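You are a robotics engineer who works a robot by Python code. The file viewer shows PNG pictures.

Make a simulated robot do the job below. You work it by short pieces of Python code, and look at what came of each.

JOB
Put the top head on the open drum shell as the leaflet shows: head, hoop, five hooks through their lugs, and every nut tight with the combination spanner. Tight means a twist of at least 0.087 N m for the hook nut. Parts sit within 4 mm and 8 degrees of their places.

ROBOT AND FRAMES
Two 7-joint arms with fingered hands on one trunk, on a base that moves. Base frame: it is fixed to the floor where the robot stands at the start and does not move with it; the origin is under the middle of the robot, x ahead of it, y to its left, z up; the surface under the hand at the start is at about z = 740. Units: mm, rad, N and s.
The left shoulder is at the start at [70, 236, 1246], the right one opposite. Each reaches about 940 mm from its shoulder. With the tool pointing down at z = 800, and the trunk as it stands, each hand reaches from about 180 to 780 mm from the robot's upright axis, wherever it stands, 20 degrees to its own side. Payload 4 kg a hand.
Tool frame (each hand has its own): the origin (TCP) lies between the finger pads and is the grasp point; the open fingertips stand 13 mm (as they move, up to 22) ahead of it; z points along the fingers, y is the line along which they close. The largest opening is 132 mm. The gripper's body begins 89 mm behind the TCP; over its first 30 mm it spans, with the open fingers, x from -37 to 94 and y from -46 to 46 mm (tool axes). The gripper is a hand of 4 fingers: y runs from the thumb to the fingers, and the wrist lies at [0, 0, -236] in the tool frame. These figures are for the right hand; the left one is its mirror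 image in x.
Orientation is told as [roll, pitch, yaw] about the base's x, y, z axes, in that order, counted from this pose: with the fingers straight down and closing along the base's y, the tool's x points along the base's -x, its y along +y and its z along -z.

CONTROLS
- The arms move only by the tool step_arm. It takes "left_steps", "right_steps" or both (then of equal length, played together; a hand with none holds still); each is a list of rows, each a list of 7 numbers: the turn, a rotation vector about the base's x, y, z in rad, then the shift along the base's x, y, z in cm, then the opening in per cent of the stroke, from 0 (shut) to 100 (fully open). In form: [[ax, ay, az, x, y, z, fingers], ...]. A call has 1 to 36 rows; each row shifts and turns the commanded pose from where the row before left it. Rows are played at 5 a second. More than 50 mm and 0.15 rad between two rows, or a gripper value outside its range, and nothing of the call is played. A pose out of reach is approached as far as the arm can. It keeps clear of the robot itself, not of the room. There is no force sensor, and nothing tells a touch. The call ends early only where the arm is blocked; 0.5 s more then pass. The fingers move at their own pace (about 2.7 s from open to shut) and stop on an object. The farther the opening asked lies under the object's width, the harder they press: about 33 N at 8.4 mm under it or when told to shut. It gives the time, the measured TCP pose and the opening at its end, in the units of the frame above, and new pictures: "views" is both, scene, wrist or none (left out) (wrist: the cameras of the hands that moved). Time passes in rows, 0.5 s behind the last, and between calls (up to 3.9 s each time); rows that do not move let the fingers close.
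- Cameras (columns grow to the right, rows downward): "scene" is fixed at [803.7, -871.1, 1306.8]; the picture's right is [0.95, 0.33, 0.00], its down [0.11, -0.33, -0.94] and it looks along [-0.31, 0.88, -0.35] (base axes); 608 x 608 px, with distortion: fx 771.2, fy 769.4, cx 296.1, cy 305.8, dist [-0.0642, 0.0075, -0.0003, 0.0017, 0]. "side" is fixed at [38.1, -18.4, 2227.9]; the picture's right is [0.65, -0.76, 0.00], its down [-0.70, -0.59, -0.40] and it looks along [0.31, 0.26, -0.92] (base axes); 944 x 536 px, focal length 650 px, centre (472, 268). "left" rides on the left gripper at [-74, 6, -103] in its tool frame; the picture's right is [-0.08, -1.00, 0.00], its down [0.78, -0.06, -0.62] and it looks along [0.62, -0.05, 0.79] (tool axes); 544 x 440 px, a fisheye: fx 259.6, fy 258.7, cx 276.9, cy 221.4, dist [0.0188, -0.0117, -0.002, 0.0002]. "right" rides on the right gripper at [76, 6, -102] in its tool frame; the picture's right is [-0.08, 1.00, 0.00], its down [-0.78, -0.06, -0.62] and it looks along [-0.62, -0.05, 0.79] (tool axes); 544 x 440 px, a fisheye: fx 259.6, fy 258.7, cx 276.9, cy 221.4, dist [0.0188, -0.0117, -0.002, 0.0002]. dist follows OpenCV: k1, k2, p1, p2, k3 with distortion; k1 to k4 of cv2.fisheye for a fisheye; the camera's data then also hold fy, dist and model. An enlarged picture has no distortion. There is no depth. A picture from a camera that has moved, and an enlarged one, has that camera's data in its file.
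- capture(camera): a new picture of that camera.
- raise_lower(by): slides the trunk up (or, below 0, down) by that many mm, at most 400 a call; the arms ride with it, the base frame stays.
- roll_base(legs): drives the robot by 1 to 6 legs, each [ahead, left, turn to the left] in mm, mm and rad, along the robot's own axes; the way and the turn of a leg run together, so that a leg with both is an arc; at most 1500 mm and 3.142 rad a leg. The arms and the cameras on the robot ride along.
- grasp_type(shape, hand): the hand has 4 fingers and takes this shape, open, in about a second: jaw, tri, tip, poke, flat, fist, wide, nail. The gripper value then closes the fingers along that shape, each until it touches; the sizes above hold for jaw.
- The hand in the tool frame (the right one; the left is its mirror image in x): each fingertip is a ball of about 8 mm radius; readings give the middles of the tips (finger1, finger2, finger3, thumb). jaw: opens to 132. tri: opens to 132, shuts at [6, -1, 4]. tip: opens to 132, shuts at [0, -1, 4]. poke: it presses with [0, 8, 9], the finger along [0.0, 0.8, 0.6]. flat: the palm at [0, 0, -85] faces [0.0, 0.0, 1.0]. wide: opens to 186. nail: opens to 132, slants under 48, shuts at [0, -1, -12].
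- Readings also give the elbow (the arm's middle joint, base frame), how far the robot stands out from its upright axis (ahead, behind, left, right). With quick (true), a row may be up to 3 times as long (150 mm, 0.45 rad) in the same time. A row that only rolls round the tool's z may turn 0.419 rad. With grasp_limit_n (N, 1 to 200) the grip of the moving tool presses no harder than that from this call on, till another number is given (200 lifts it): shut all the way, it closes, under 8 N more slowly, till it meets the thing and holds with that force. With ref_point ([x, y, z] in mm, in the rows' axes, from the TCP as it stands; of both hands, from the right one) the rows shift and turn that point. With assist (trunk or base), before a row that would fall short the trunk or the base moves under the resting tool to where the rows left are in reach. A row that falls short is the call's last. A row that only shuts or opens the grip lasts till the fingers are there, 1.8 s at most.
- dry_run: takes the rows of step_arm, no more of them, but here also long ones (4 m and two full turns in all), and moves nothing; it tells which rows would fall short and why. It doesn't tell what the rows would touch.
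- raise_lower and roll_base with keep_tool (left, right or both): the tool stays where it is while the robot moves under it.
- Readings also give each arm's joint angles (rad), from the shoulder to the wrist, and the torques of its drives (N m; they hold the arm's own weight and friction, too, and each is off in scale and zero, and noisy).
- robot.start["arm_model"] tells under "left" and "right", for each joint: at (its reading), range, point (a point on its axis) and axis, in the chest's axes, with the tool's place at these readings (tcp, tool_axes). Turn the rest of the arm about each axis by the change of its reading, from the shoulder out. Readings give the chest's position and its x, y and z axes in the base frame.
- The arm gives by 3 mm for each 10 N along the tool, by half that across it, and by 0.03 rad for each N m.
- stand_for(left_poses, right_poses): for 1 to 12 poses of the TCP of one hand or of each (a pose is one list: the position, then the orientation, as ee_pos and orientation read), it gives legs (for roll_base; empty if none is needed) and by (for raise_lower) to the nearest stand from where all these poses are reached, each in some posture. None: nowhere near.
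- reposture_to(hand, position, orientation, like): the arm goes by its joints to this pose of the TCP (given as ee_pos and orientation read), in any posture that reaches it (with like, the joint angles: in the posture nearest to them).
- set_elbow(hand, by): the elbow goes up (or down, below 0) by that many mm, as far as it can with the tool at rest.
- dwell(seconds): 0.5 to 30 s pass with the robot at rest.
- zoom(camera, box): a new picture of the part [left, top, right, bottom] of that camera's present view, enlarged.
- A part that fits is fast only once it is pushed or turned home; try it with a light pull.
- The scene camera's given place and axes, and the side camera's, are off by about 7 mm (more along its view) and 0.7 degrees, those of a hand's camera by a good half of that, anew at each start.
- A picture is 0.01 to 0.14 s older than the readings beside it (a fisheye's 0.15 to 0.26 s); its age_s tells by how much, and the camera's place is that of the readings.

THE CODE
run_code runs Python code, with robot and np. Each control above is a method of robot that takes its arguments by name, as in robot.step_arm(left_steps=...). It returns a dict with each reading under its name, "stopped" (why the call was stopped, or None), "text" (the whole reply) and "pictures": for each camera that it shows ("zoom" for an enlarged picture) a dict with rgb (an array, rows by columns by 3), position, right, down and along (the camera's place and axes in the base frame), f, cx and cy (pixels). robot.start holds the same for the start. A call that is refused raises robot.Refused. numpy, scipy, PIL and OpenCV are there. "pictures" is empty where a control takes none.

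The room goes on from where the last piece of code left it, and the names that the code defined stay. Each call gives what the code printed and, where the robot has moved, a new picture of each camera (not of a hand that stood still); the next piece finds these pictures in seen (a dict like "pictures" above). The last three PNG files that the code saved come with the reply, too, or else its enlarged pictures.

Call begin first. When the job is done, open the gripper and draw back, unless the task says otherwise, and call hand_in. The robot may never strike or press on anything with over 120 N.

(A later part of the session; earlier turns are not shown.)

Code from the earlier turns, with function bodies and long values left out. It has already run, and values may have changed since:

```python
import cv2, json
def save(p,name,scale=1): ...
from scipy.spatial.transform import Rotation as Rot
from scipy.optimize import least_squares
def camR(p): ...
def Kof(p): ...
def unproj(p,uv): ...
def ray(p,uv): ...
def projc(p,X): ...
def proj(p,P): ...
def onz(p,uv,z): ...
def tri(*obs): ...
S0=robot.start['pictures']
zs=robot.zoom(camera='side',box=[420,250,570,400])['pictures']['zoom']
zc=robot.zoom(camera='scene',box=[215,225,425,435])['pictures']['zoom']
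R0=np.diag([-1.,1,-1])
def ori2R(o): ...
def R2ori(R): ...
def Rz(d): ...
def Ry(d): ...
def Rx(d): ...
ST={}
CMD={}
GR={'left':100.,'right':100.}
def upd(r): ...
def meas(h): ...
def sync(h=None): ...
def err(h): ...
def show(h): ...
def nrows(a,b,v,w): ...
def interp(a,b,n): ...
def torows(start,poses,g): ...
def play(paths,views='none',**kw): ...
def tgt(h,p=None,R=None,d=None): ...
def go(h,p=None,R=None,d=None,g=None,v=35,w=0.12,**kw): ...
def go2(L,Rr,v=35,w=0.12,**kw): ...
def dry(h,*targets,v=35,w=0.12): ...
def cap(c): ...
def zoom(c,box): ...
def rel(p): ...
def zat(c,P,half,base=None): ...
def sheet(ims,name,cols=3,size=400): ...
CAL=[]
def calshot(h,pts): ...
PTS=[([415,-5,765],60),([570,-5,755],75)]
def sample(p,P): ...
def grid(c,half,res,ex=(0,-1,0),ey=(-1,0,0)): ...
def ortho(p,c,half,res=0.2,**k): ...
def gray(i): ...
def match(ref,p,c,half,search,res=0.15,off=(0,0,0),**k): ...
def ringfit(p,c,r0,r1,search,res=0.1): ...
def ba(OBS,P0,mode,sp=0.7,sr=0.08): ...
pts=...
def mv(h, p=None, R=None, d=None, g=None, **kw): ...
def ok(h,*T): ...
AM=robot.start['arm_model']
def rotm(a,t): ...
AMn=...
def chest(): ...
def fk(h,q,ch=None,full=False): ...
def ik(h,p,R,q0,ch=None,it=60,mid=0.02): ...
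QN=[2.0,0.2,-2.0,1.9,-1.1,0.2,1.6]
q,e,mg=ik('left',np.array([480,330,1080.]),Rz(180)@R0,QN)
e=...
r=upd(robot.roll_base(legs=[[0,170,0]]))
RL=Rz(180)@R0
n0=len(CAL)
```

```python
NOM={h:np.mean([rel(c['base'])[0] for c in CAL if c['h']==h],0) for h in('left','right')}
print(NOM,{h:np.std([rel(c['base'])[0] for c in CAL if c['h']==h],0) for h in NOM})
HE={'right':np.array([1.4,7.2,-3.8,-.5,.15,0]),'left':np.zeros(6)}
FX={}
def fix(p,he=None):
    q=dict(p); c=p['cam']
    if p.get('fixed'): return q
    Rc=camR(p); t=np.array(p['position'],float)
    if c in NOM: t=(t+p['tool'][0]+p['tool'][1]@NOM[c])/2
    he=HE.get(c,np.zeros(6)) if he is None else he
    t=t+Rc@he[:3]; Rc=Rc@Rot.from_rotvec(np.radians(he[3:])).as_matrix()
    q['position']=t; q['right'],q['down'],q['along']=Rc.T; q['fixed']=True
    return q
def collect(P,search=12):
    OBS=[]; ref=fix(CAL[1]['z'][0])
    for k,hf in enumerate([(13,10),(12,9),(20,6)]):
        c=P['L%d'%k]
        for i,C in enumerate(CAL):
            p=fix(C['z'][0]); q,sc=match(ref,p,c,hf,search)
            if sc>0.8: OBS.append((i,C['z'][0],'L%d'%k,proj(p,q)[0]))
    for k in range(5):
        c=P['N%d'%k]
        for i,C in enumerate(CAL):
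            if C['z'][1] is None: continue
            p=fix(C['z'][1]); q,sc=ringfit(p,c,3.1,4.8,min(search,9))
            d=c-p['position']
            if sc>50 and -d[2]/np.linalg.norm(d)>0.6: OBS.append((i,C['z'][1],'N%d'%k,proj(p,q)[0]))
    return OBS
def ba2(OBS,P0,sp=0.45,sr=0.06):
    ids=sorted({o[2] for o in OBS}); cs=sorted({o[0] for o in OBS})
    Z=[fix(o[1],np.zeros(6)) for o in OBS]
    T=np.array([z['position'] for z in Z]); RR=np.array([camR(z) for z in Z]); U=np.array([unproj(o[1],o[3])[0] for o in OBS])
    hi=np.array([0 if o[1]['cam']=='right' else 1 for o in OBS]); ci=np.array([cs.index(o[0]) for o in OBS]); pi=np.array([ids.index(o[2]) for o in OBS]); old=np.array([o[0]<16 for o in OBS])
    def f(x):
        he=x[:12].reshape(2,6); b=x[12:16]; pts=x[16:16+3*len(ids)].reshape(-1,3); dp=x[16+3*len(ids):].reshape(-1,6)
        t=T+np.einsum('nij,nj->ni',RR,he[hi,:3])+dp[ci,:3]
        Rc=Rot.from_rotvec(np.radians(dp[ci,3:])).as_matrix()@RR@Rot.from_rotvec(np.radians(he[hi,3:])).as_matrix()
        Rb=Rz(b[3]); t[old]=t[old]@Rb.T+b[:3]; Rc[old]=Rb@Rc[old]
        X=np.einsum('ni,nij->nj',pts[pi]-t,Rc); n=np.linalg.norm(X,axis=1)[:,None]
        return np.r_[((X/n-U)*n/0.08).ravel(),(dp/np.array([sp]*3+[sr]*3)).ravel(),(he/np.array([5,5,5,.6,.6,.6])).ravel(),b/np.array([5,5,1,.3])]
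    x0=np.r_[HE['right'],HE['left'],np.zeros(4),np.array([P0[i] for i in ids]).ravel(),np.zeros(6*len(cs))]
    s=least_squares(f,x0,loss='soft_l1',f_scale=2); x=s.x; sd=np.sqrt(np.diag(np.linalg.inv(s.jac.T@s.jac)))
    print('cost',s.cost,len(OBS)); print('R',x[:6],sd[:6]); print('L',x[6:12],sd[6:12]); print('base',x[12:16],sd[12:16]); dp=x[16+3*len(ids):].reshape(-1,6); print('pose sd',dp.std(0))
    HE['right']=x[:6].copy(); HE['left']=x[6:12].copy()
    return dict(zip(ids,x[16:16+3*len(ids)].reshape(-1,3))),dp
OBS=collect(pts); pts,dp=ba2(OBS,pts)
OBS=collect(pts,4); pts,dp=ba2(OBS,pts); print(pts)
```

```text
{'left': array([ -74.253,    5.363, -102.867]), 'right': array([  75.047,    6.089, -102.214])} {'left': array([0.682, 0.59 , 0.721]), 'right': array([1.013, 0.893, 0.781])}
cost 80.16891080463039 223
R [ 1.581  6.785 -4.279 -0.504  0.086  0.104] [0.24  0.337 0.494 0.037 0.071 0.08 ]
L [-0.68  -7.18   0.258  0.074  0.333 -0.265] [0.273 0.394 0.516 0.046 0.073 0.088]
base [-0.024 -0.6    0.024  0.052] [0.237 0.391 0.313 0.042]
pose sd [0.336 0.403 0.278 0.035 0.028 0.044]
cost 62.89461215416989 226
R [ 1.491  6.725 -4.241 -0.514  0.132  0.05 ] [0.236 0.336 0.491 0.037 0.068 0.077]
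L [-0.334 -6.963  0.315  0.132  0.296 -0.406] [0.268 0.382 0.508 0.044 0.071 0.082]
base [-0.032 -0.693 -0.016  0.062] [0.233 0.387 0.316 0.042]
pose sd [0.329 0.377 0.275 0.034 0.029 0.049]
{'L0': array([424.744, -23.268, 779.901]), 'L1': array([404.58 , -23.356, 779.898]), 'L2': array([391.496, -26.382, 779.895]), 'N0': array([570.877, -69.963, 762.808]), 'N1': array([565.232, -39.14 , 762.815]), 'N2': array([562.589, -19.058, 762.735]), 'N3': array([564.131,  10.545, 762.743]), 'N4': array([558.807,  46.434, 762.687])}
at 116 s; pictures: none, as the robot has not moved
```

```python
def capf(c): return fix(cap(c))
def zf(c,P,half,b=None):
    b=b if b is not None else capf(c)
    z=zat(c,P,half,b); return None if z is None else fix(z)
DC=np.array([417,243.]); LA=np.array([185.5,257.5,329.5,41.5,113.5])
def lugp(a,r=106,z=882,c=None):
    c=DC if c is None else c
    return np.array([c[0]+r*np.cos(np.radians(a)),c[1]+r*np.sin(np.radians(a)),z])
LV={k:[] for k in range(5)}; RV=[]
def lugshots(h,ks,rim=True):
    b=capf(h)
    for k in ks:
        z=zf(h,lugp(LA[k]),25,b)
        if z is not None: LV[k].append(z)
    if rim: RV.append(zf(h,[*DC,958],110,b))
for p,R,ks in [([470,60,1040],Rz(30)@R0,[1,2]),([560,150,1040],Rz(60)@Ry(10)@R0,[2,1]),([340,140,1050],Rz(0)@R0,[0,1])]:
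    if ok('right',(p,R)): mv('right',p,R); lugshots('right',ks)
mv('right',[430,-60,1050],R0)
for p,R,ks in [([470,420,1040],Rz(-30)@RL,[3,4]),([550,340,1040],Rz(-60)@Ry(10)@RL,[3,4]),([340,340,1050],RL,[0,4])]:
    if ok('left',(p,R)): mv('left',p,R); lugshots('left',ks)
sheet([z for k in LV for z in LV[k]],'a.png',6,200)
sheet(RV,'b.png',3,350)
```

```text
at 130 s; pictures: scene, right, left, side, a.png, b.png
```

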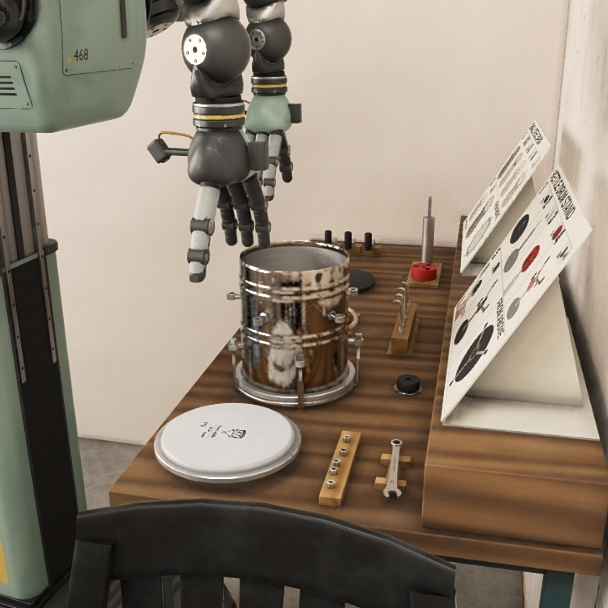

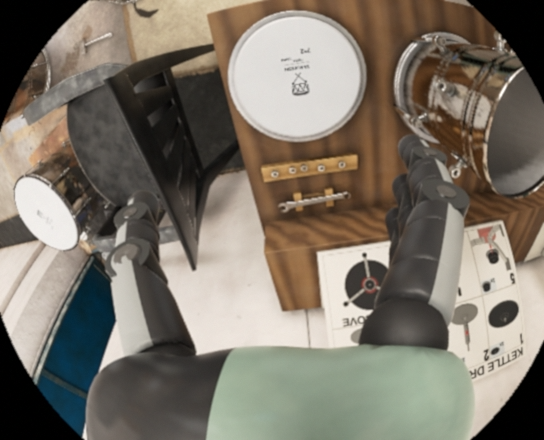

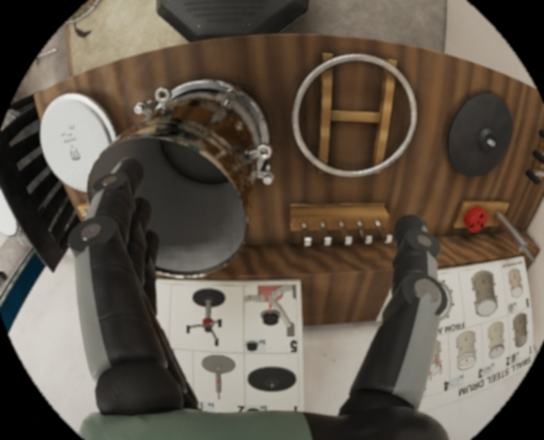

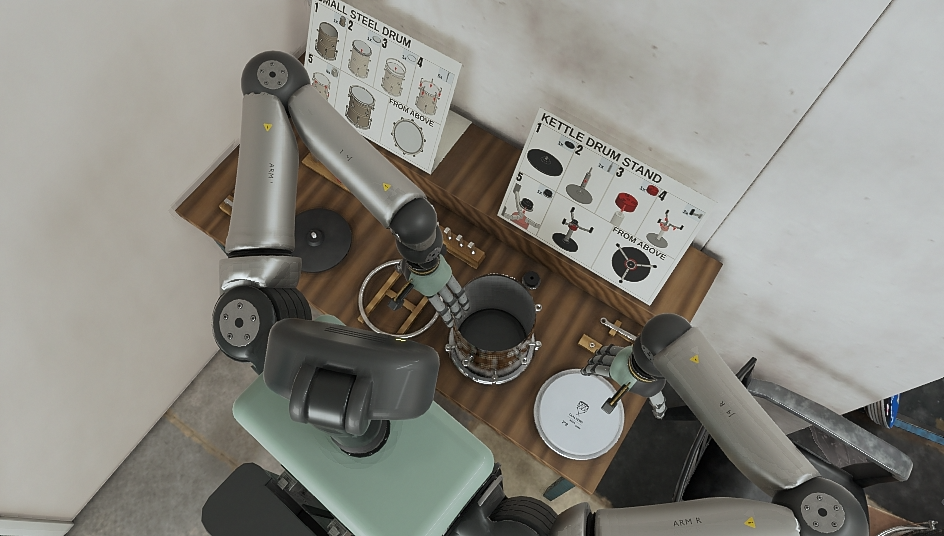

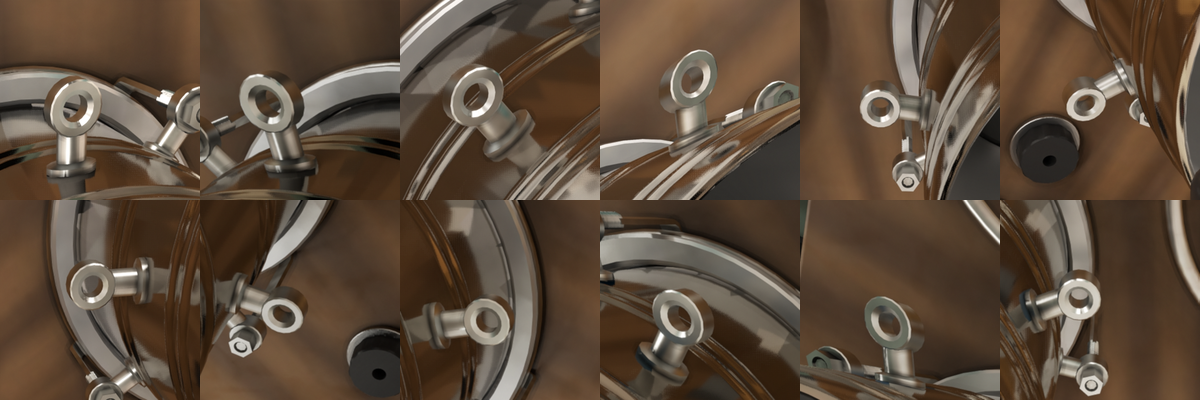

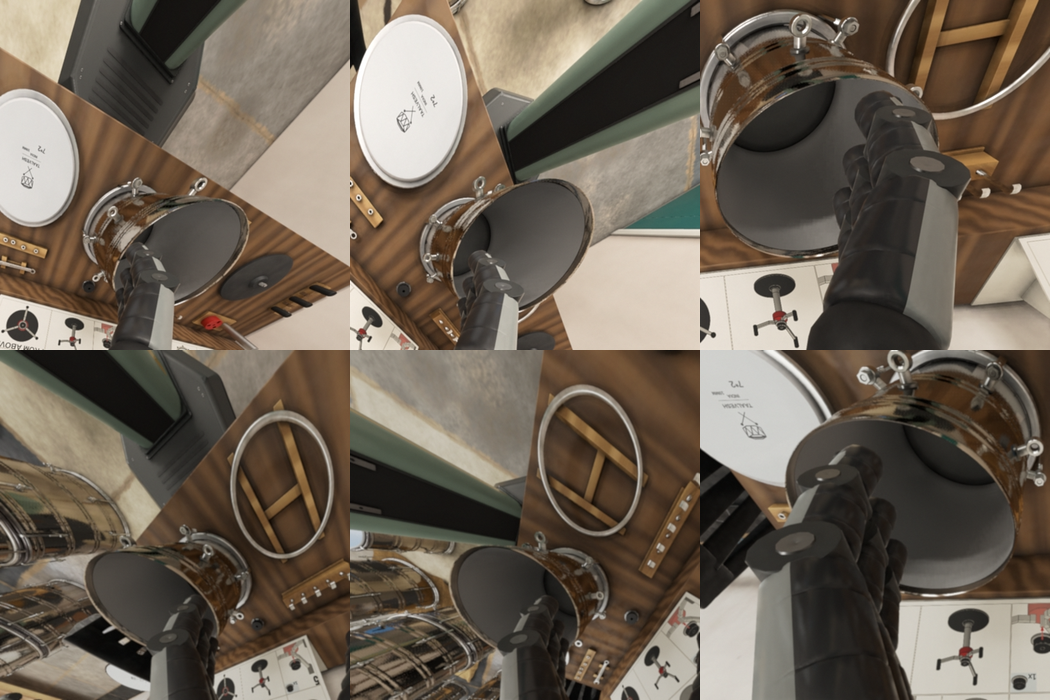

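```python
hand_uv={0:[(75,106),(65,98)],1:[(75,97),(91,75),(79,109)],2:[(86,105),(91,90)],3:[(84,114),(87,120)],4:[(76,116),(89,125),(79,95)]}
LUG={}
for k in range(5):
    X,res=tri(*[(z,np.array(uv)*544/200) for z,uv in zip(LV[k],hand_uv[k])]); LUG[k]=X; print(k,X,res)
def gridim(im,half,res,step=2,col=(0,255,0)):
    im=im.copy(); c=(im.shape[1]-1)/2
    cv2.line(im,(int(c),0),(int(c),im.shape[0]),col,1); cv2.line(im,(0,int(c)),(im.shape[1],int(c)),col,1); return im
zl=np.mean([LUG[k][2] for k in LUG])
def circ(im,r,res,col=(0,255,0),c=None):
    im=im.copy(); c=c or ((im.shape[1]-1)/2,(im.shape[0]-1)/2)
    for x in np.atleast_1d(r): cv2.circle(im,(int(c[0]*16),int(c[1]*16)),int(x/res*16),col,1,cv2.LINE_AA,4)
    return im
sheet([circ(ortho(z,[*LUG[k][:2],zl],12,0.1),[3.5,7.5],0.1) for k in LV for z in LV[k]],'a.png',6,200)
```

```text
0 [308.327 223.95  891.005] [0.56, 0.56]
1 [393.897 130.074 888.768] [0.45, 1.25, 1.21]
2 [508.601 181.766 889.273] [0.32, 0.32]
3 [495.167 307.527 888.976] [0.35, 0.35]
4 [371.55  331.891 886.109] [0.76, 0.4, 0.48]
at 130 s; pictures: a.png
```

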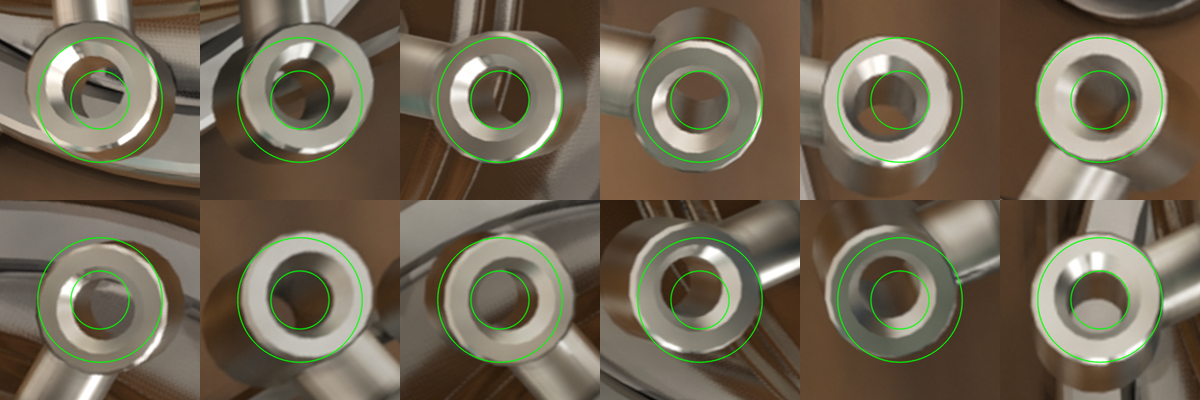

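```python
from scipy import ndimage as ndi
def edgecirc(p,c,radii,search=2.5,res=0.08,pw=0.5):
    half=max(radii)+search+1
    I=ndi.gaussian_filter(gray(ortho(p,c,half,res)),1.5); gy,gx=np.gradient(I); n=(I.shape[0]-1)/2
    a=np.linspace(0,2*np.pi,72,endpoint=False); s=np.arange(-search/res,search/res+.1,1.)
    SX,SY=np.meshgrid(s,s); tot=np.zeros(SX.shape)
    for r in radii:
        X=n+SX[...,None]+r/res*np.cos(a); Y=n+SY[...,None]+r/res*np.sin(a)
        g=ndi.map_coordinates(gx,[Y,X],order=1)*np.cos(a)+ndi.map_coordinates(gy,[Y,X],order=1)*np.sin(a)
        tot+=(np.abs(g)**pw).mean(-1)
    j,i=np.unravel_index(tot.argmax(),tot.shape)
    return np.array(c,float)+[-SY[j,i]*res,-SX[j,i]*res,0],tot.max()
for r in [4.8,4.9,5,5.1,5.2,5.3,7.2,7.4,7.6,7.8,8.0]:
    print(r,round(np.mean([edgecirc(z,[*LUG[k][:2],zl],[r])[1] for k in LV for z in LV[k]]),3),end=' | ')
LO=[]
for k in LV:
    for z in LV[k]:
        q,s=edgecirc(z,[*LUG[k][:2],zl],[5.05,7.9]); LO.append((k,z,proj(z,q)[0]))
def fitpent(LO,x0,fixz=None):
    def f(x):
        out=[]
        for k,z,uv in LO:
            P=lugp(x[2]+72*k,x[3] if fixz is None else fixz[0],x[4] if fixz is None else fixz[1],x[:2]); o,d=ray(z,uv); v=P-o; out+=list(v-d[0]*(v@d[0]))
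        return np.array(out)
    s=least_squares(f,x0,loss='soft_l1',f_scale=0.5); return s.x,np.linalg.norm(f(s.x).reshape(-1,3),axis=1)
x,res=fitpent(LO,[415,235,186,107,889]); print('\n',x,res)
DC=x[:2].copy(); LA=x[2]+72*np.arange(5); RL_=x[3]; ZL=x[4]
sheet([circ(ortho(z,lugp(LA[k],RL_,ZL),12,0.1),[3.5,5.05,7.9],0.1) for k in LV for z in LV[k]],'a.png',6,200)
def drawc(p,c,r,z,col=(0,255,0),im=None):
    im=np.ascontiguousarray(p['rgb']).copy() if im is None else im
    a=np.radians(np.arange(0,360,2)); uv=proj(p,np.c_[c[0]+r*np.cos(a),c[1]+r*np.sin(a),np.full(len(a),z)])
    for u in uv:
        if 0<=u[0]<im.shape[1]-1 and 0<=u[1]<im.shape[0]-1: im[int(round(u[1])),int(round(u[0]))]=col
    return im
sheet([circ(ortho(z,[*DC,968],105,0.4),[89],0.4) for z in RV],'b.png',3,400)
```

```text
4.8 2.327 | 4.9 2.328 | 5 2.344 | 5.1 2.545 | 5.2 2.847 | 5.3 2.896 | 7.2 2.149 | 7.4 2.823 | 7.6 3.004 | 7.8 3.362 | 8.0 3.429 | 
 [415.924 235.078 185.949 106.702 889.131] [0.679 0.741 0.551 0.386 0.982 0.355 0.843 0.439 0.158 0.434 0.412 1.068]
at 130 s; pictures: a.png, b.png
```

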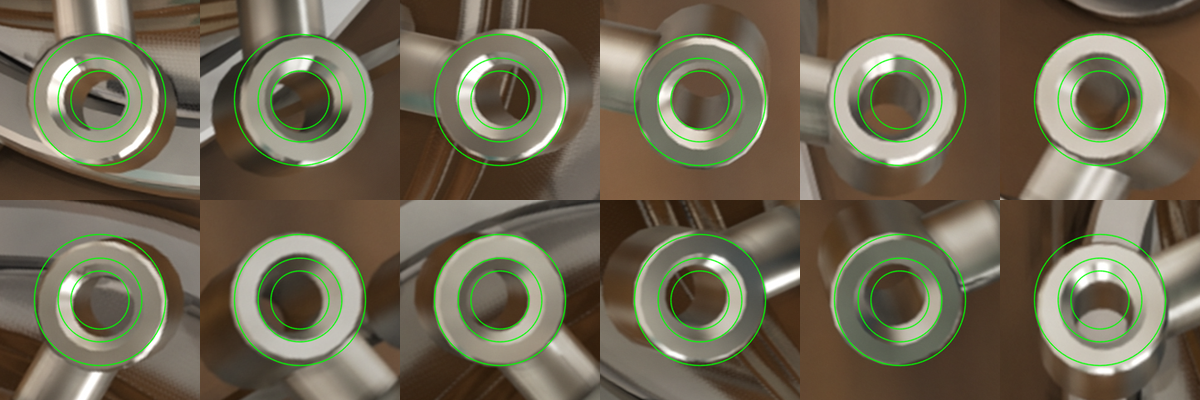

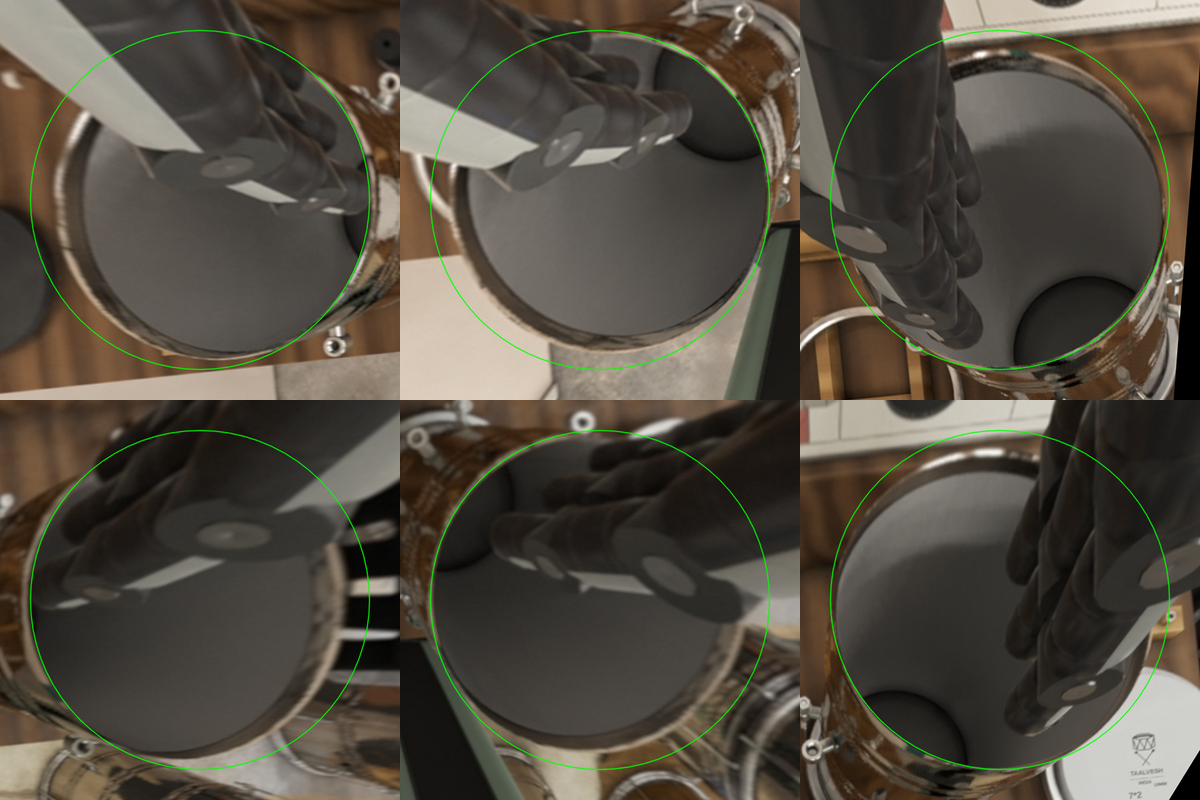

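```python
mv('left',[400,520,1120],RL); mv('right',[380,-230,1120],R0)
DC0=DC.copy(); LA0=LA.copy()
FO={'scene':[],'side':[]}
for k,a,b in [(0,(368,402),(50,200)),(1,(577,395),(124,269)),(2,(628,205),(361,261))]:
    FO['side'].append((lugp(LA[k],RL_,ZL),unproj(zs,a)[0])); FO['scene'].append((lugp(LA[k],RL_,ZL),unproj(zc,b)[0]))
FO['side'].append((lugp(LA[4],RL_,ZL),unproj(zs,(300,215))[0]))
FO['scene'].append((lugp(LA[3],RL_,ZL),unproj(zc,(399,185))[0]))
for k,a in [(4,(819,340)),(3,(868,368)),(2,(904,398)),(1,(931,414))]: FO['side'].append((pts['N%d'%k],unproj(zs,a)[0]))
zn=zoom('scene',[310,405,440,535])
for k,a in [(4,(173,145)),(3,(157,207)),(2,(124,256)),(1,(112,293)),(0,(100,356))]: FO['scene'].append((pts['N%d'%k],unproj(zn,a)[0]))
def fitfixed(c):
    p=dict(S0[c]); p['cam']=c
    def f(x,full=False):
        q=fix(p,x); X=(np.array([o[0] for o in FO[c]])-q['position'])@camR(q); n=np.linalg.norm(X,axis=1)[:,None]
        e=(X/n-np.array([o[1] for o in FO[c]]))*n
        return e if full else np.r_[e.ravel()/0.3,x/np.array([8,8,12,.8,.8,.8])]
    s=least_squares(f,np.zeros(6),loss='soft_l1'); HE[c]=s.x; print(c,s.x,np.linalg.norm(f(s.x,True),axis=1))
for c in FO: fitfixed(c)
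ref=fix(CAL[1]['z'][0])
for c in FO:
    z=zf(c,pts['L1'],50); q,sc=match(ref,z,pts['L1']+[5,0,0],(25,15),5); print(c,q-pts['L1']-[5,0,0],sc)
    FO[c].append((pts['L1']+[5,0,0],unproj(z,proj(z,q))[0])); fitfixed(c)
def elev(p,c,half,res=0.25):
    # view on the upright plane through c that faces the camera
    d=np.array(c,float)-p['position']; d[2]=0; d/=np.linalg.norm(d); ex=np.array([d[1],-d[0],0])
    return ortho(p,c,half,res,ex=ex,ey=(0,0,-1))
def ticks(im,res,c2,step=10,col=(0,255,0),lab=True,sx=1):
    im=im.copy(); H,W=im.shape[:2]
    for z in np.arange(np.ceil((c2-H/2*res)/step)*step,c2+H/2*res,step):
        y=int(round((H-1)/2-(z-c2)/res)); cv2.line(im,(0,y),(12,y),col,1); cv2.line(im,(W-12,y),(W,y),col,1)
        for x in np.arange(-int(W/2*res/step),int(W/2*res/step)+1)*step: cv2.circle(im,(int(round((W-1)/2+x/res)),y),1,col if x else (255,0,0),-1)
        if lab: cv2.putText(im,'%d'%z,(14,y+4),0,0.35,col,1)
    return im
z=zf('scene',[*DC,855],135); save(ticks(elev(z,[*DC,855],125,0.25),0.25,855),'a.png')
z=zf('scene',[412,-25,765],115); save(ticks(elev(z,[412,-25,765],(110,50),0.2),0.2,765),'b.png')
```

```text
scene [ 7.438 -4.918 -5.375  0.158 -0.467  0.638] [0.861 1.442 0.409 0.53  0.239 0.395 0.096 0.229 0.11 ]
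side [  3.465  -3.245 -12.885  -0.325   0.09    0.273] [0.291 0.384 0.169 0.15  0.086 0.078 0.194 0.29 ]
scene [-0.489  0.691  0.   ] 0.9702092409133911
scene [ 5.407 -4.052 -4.547  0.191 -0.373  0.528] [1.213 1.121 0.387 0.535 0.256 0.399 0.111 0.203 0.153 0.124]
side [ 0.534 -0.051  0.   ] 0.9761507511138916
side [  3.443  -1.554 -13.364  -0.254   0.092   0.308] [0.302 0.452 0.146 0.181 0.082 0.124 0.178 0.297 0.378]
at 134 s; pictures: scene, right, left, side, a.png, b.png
```

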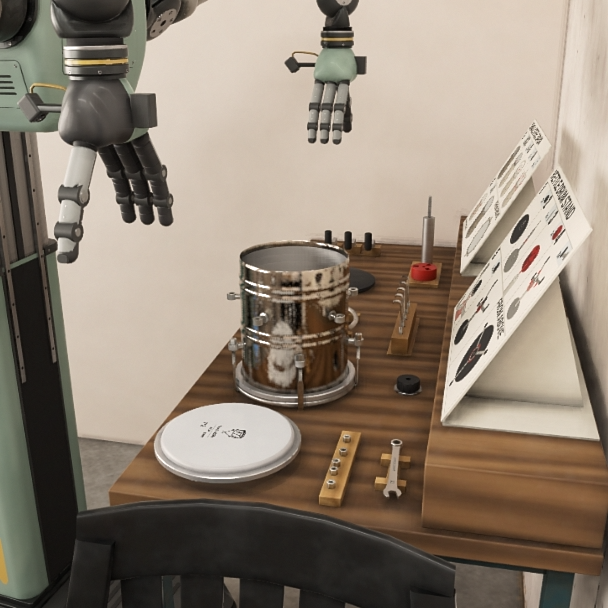

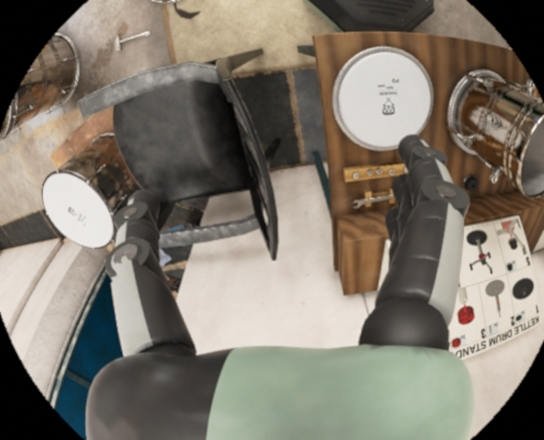

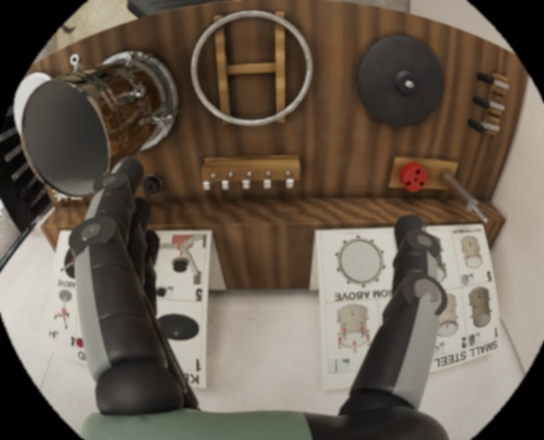

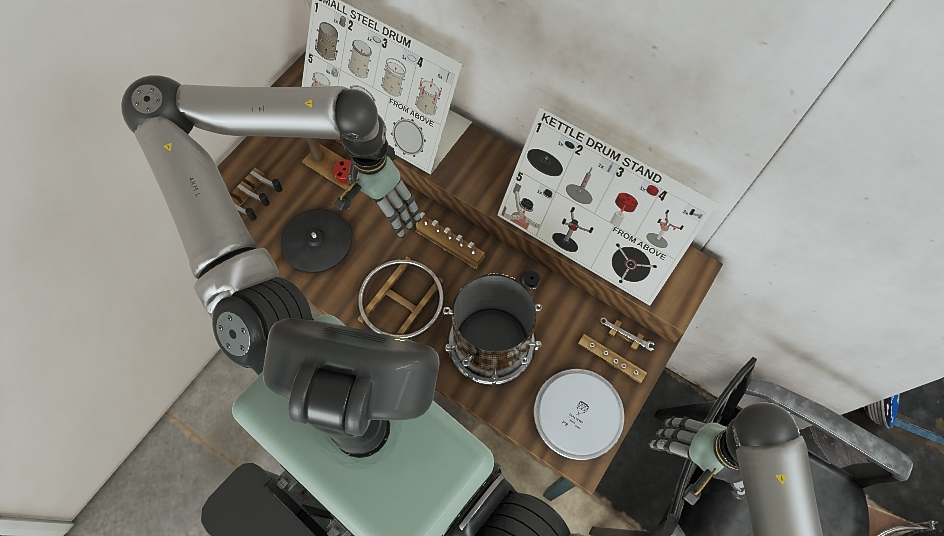

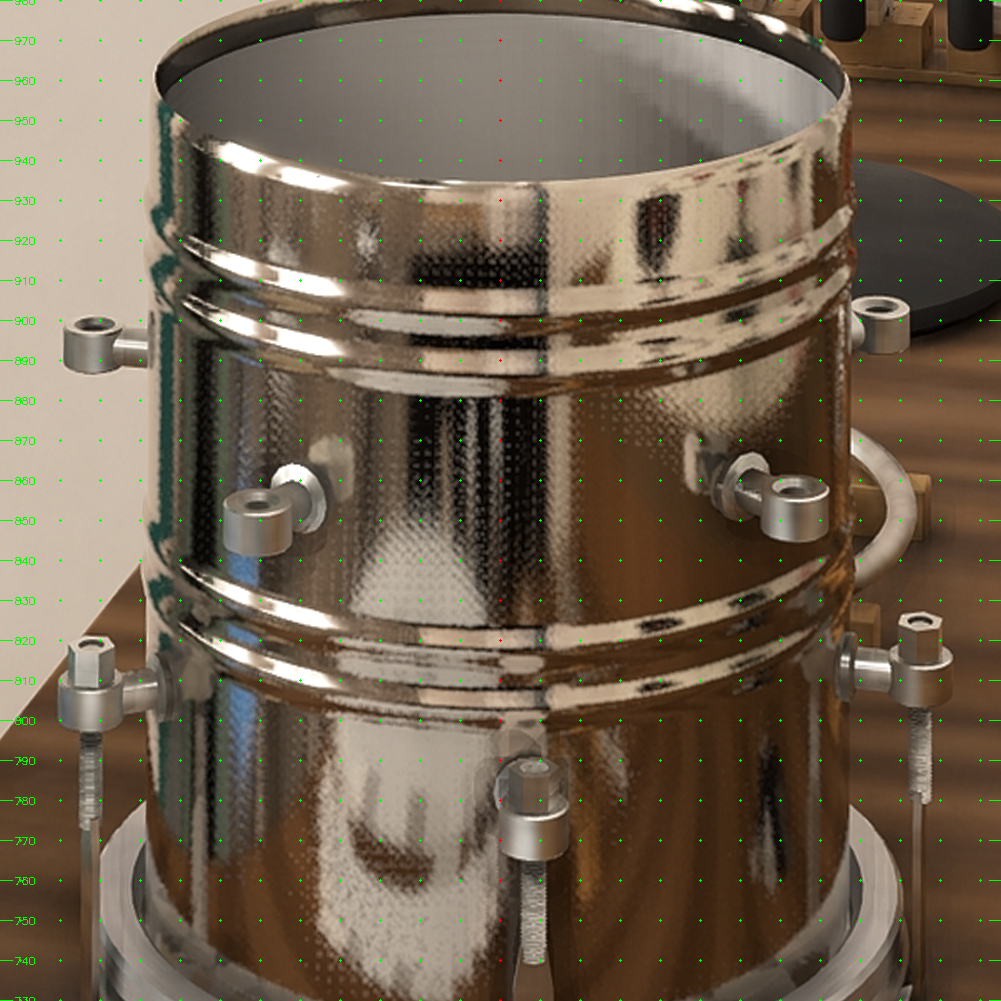

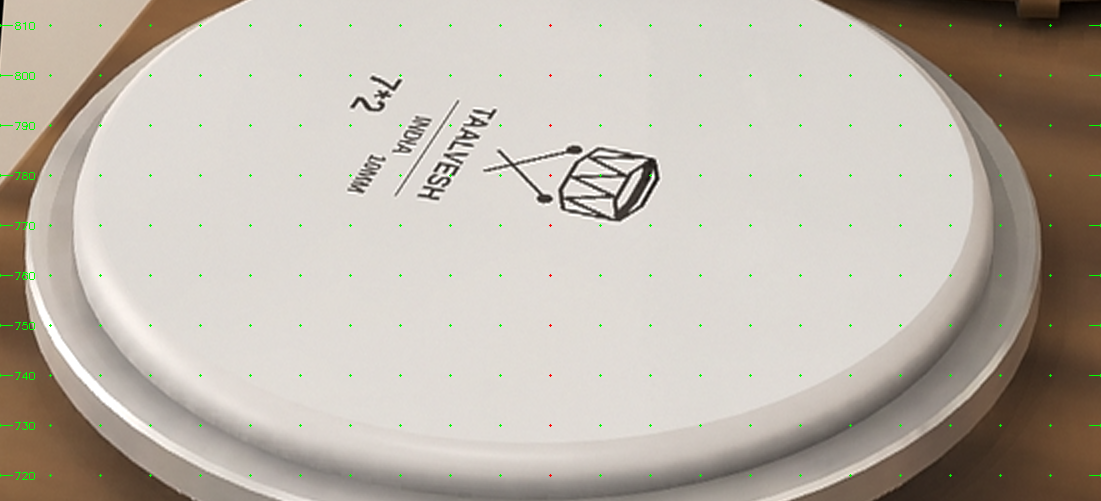

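```python
HC=np.array([409.,-25])
mv('right',[470,-30,1000],Ry(25)@R0); hv=zf('right',[*HC,770],125)
mv('left',[450,460,1000],Ry(25)@RL); ov=zf('left',[385,465,765],130)
save(ticks(ortho(hv,[*HC,769],110,0.25),0.25,0,lab=False),'a.png')
save(ticks(ortho(ov,[385,465,762],120,0.25),0.25,0,lab=False),'b.png')
print(hv['position'],ov['position'])
mv('right',[420,-40,900],R0)
if ok('right',([300,-25,830],Ry(-35)@R0)):
    mv('right',[300,-25,830],Ry(-35)@R0); lv=zf('right',[*HC,760],110); save(elev(lv,[309,-25,760],(70,40),0.15),'c.png'); print(lv['position'])
```

```text
[ 450.901  -26.897 1133.291] [ 420.988  452.336 1122.906]
[176.213 -17.729 876.67 ]
at 143 s; pictures: scene, right, left, side, a.png, b.png, c.png
```

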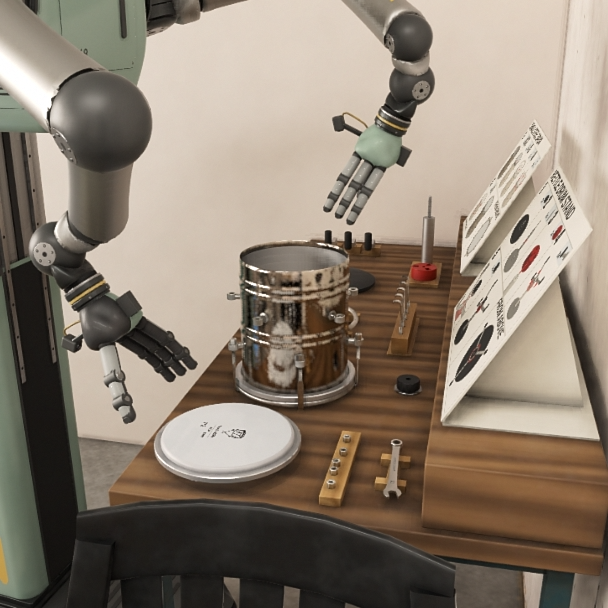

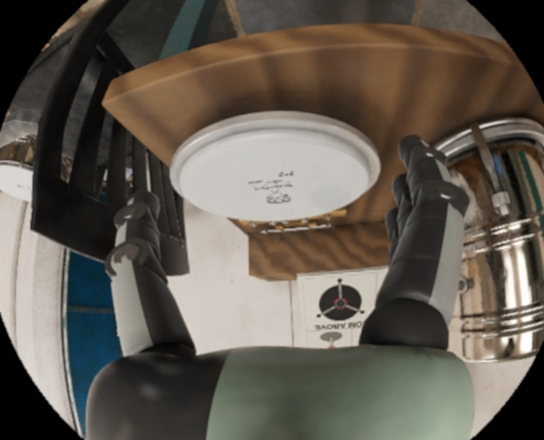

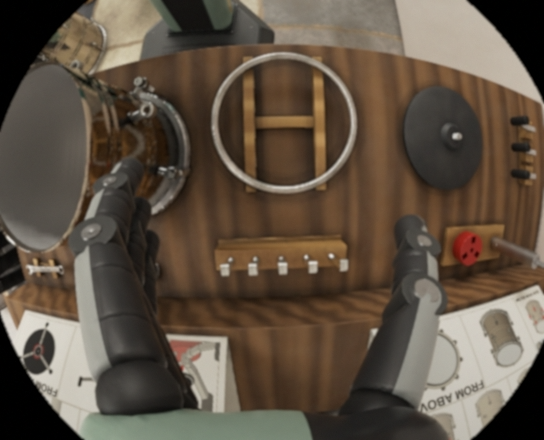

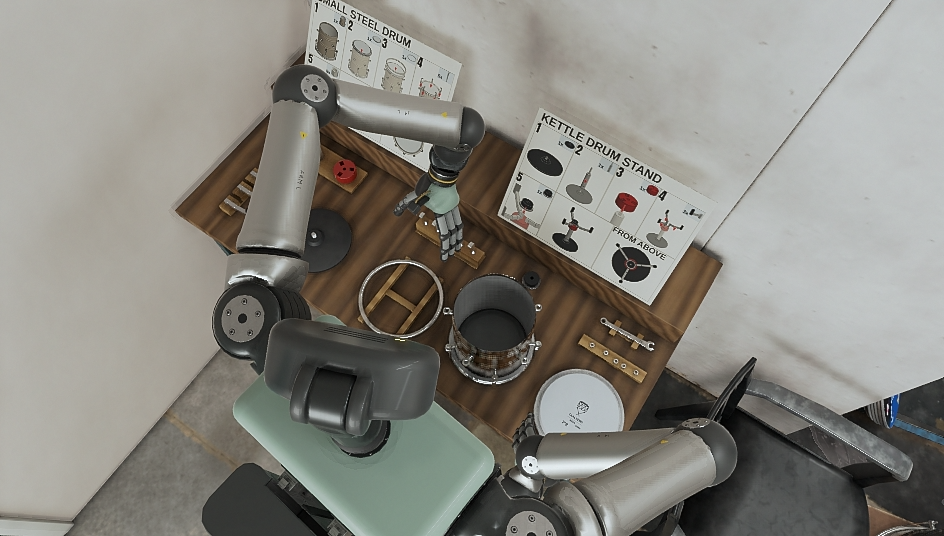

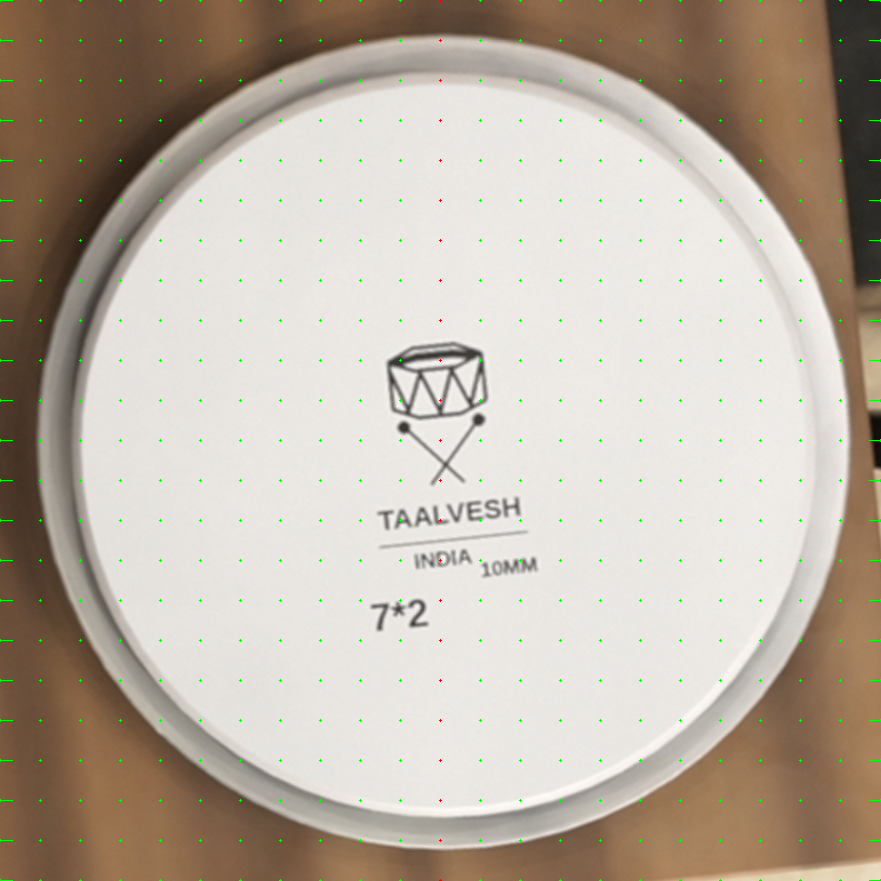

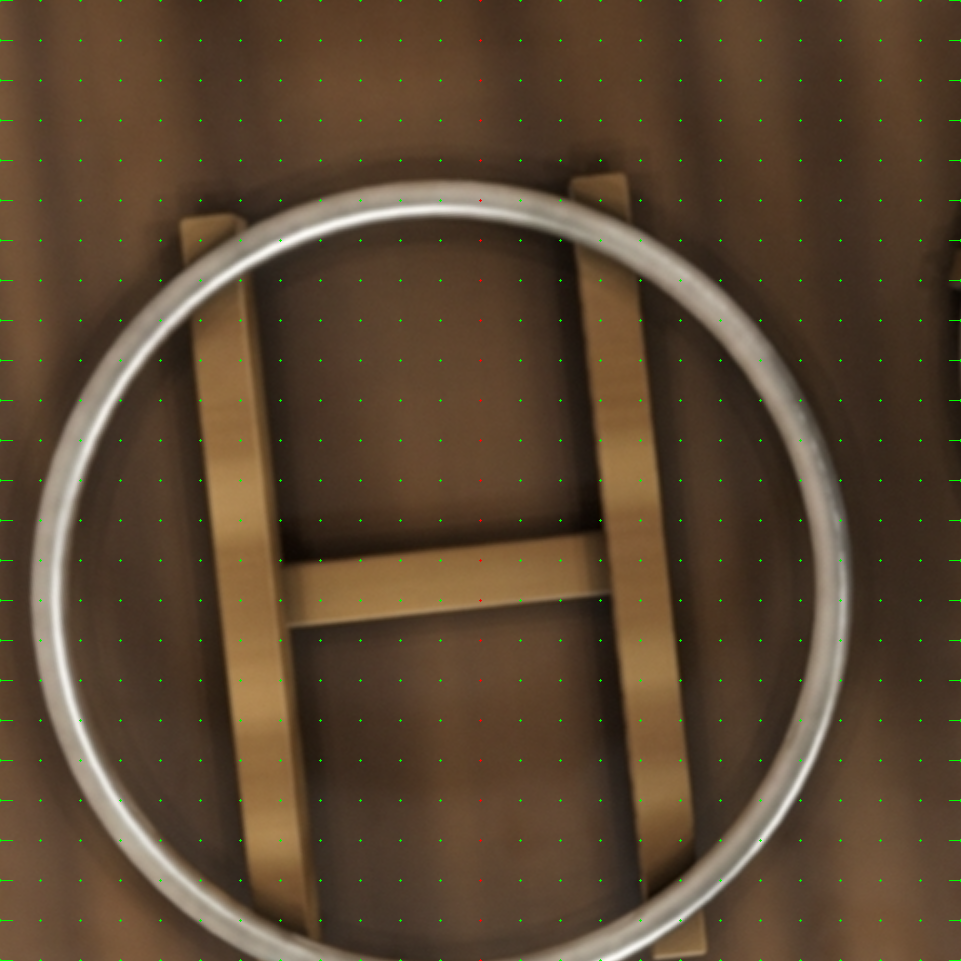

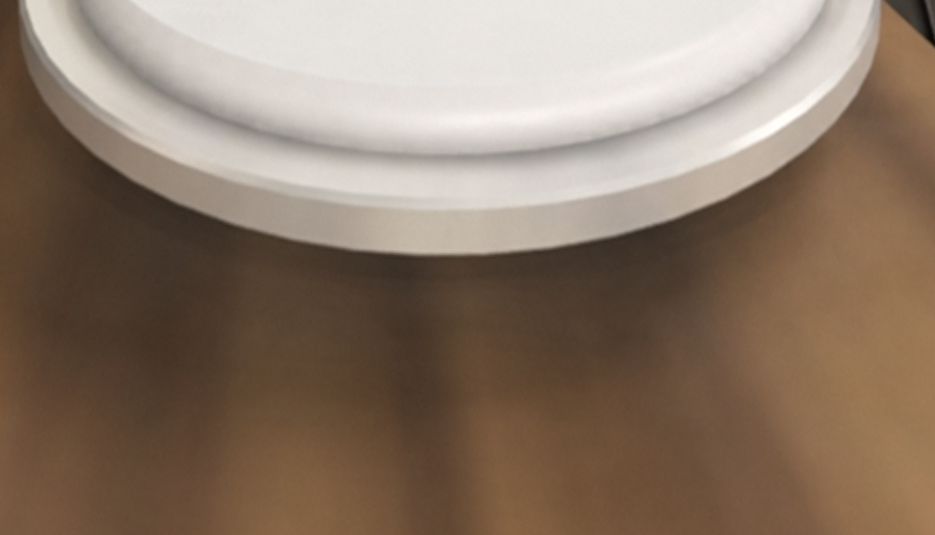

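```python
HC=np.array([408.7,-26.])
mv('right',[400,-40,950],R0); mv('left',[400,520,1100],RL)
RS=Rz(110)@R0
mv('right',[480,-120,1000],RS)
def grip(h,g,lim=None,n=1):
    GR[h]=float(g); kw={} if lim is None else dict(grasp_limit_n=lim)
    return play({h:[CMD[h]]*n},**kw)
def shape(h,s):
    r=upd(robot.grasp_type(shape=s,hand=h)); GR[h]=100.; return r
ims=[];TIPS={}
for s in['jaw','tip','nail','tri']:
    shape('right',s)
    for g in [100,50,25,10,0]:
        grip('right',g,n=3); TIPS[s,g]=(ST['right_grip_width'],np.array(ST['right_fingertips'])); print(s,g,ST['right_grip_width'],ST['right_fingertips'])
        if g in(25,10): ims.append(zf('scene',meas('right')[0]+[0,0,50],100))
sheet(ims,'a.png',4,330)
```

```text
jaw 100 131.9 [[22.9, 74.0, 5.6], [0.1, 74.1, 5.2], [-22.7, 73.7, 5.1], [-0.2, -75.0, 3.9]]
jaw 50 64.7 [[22.8, 41.0, 5.7], [0.1, 41.1, 4.5], [-22.1, 41.4, 5.0], [0.1, -42.0, 4.3]]
jaw 25 32.1 [[23.2, 23.7, 6.4], [-0.2, 24.7, 5.1], [-22.9, 23.9, 5.9], [-1.0, -25.6, 2.3]]
jaw 10 11.9 [[23.1, 13.5, 4.8], [0.1, 13.9, 4.8], [-22.9, 14.3, 5.4], [0.3, -15.6, 2.9]]
jaw 0 0.0 [[22.5, -10.1, -2.7], [0.2, 13.1, 8.5], [-23.2, -10.6, -2.2], [0.2, 5.4, -1.6]]
tip 100 131.1 [[22.4, 102.5, -12.8], [0.5, 72.9, 4.8], [-22.8, 102.3, -12.0], [-0.2, -75.1, 3.6]]
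tip 50 66.7 [[23.3, 102.9, -12.2], [0.4, 39.7, 4.7], [-22.9, 102.8, -12.2], [-0.6, -43.9, 4.3]]
tip 25 32.6 [[23.1, 102.6, -13.4], [0.2, 24.1, 5.3], [-22.9, 102.8, -12.2], [0.2, -25.4, 4.3]]
tip 10 12.7 [[22.9, 102.8, -11.8], [0.1, 13.8, 5.1], [-22.5, 100.8, -11.5], [0.3, -16.3, 3.6]]
tip 0 0.0 [[23.0, 92.9, -4.0], [0.0, 4.8, 4.0], [-23.0, 91.8, -4.1], [0.0, -4.6, 2.8]]
nail 100 131.9 [[23.2, 99.8, -9.8], [-0.2, 74.2, 6.2], [-22.9, 100.9, -11.1], [-0.1, -76.8, 4.3]]
nail 50 66.3 [[23.2, 99.8, -9.8], [-0.4, 40.9, 1.0], [-22.2, 100.8, -10.2], [0.2, -42.3, -0.3]]
nail 25 32.0 [[22.9, 98.3, -7.5], [-0.3, 23.8, -10.3], [-22.4, 98.0, -7.5], [0.5, -26.4, -11.9]]
nail 10 13.2 [[22.6, 100.6, -10.1], [-0.2, 13.6, -10.8], [-23.0, 101.7, -11.7], [0.3, -17.3, -12.6]]
nail 0 0.1 [[23.0, 90.0, -1.6], [0.2, 4.2, -12.1], [-23.0, 87.8, -0.9], [0.5, -7.0, -14.2]]
tri 100 131.6 [[22.5, 73.8, 4.9], [-0.1, 74.4, 4.7], [-22.7, 102.7, -12.2], [0.1, -75.9, 3.4]]
tri 50 65.8 [[22.8, 40.4, 4.1], [-0.1, 40.9, 5.1], [-22.7, 102.7, -12.2], [0.4, -42.8, 4.0]]
tri 25 32.8 [[23.5, 24.1, 4.8], [-0.1, 24.9, 4.5], [-22.7, 101.7, -12.4], [-0.1, -25.1, 3.7]]
tri 10 12.0 [[23.1, 14.3, 4.9], [-0.3, 14.4, 4.6], [-22.7, 101.7, -12.4], [-0.1, -14.9, 3.6]]
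tri 0 0.0 [[23.4, -17.1, -6.8], [0.3, 9.5, 5.9], [-22.8, 92.3, -4.5], [0.0, 1.0, -0.1]]
at 187 s; pictures: scene, right, left, side, a.png
```

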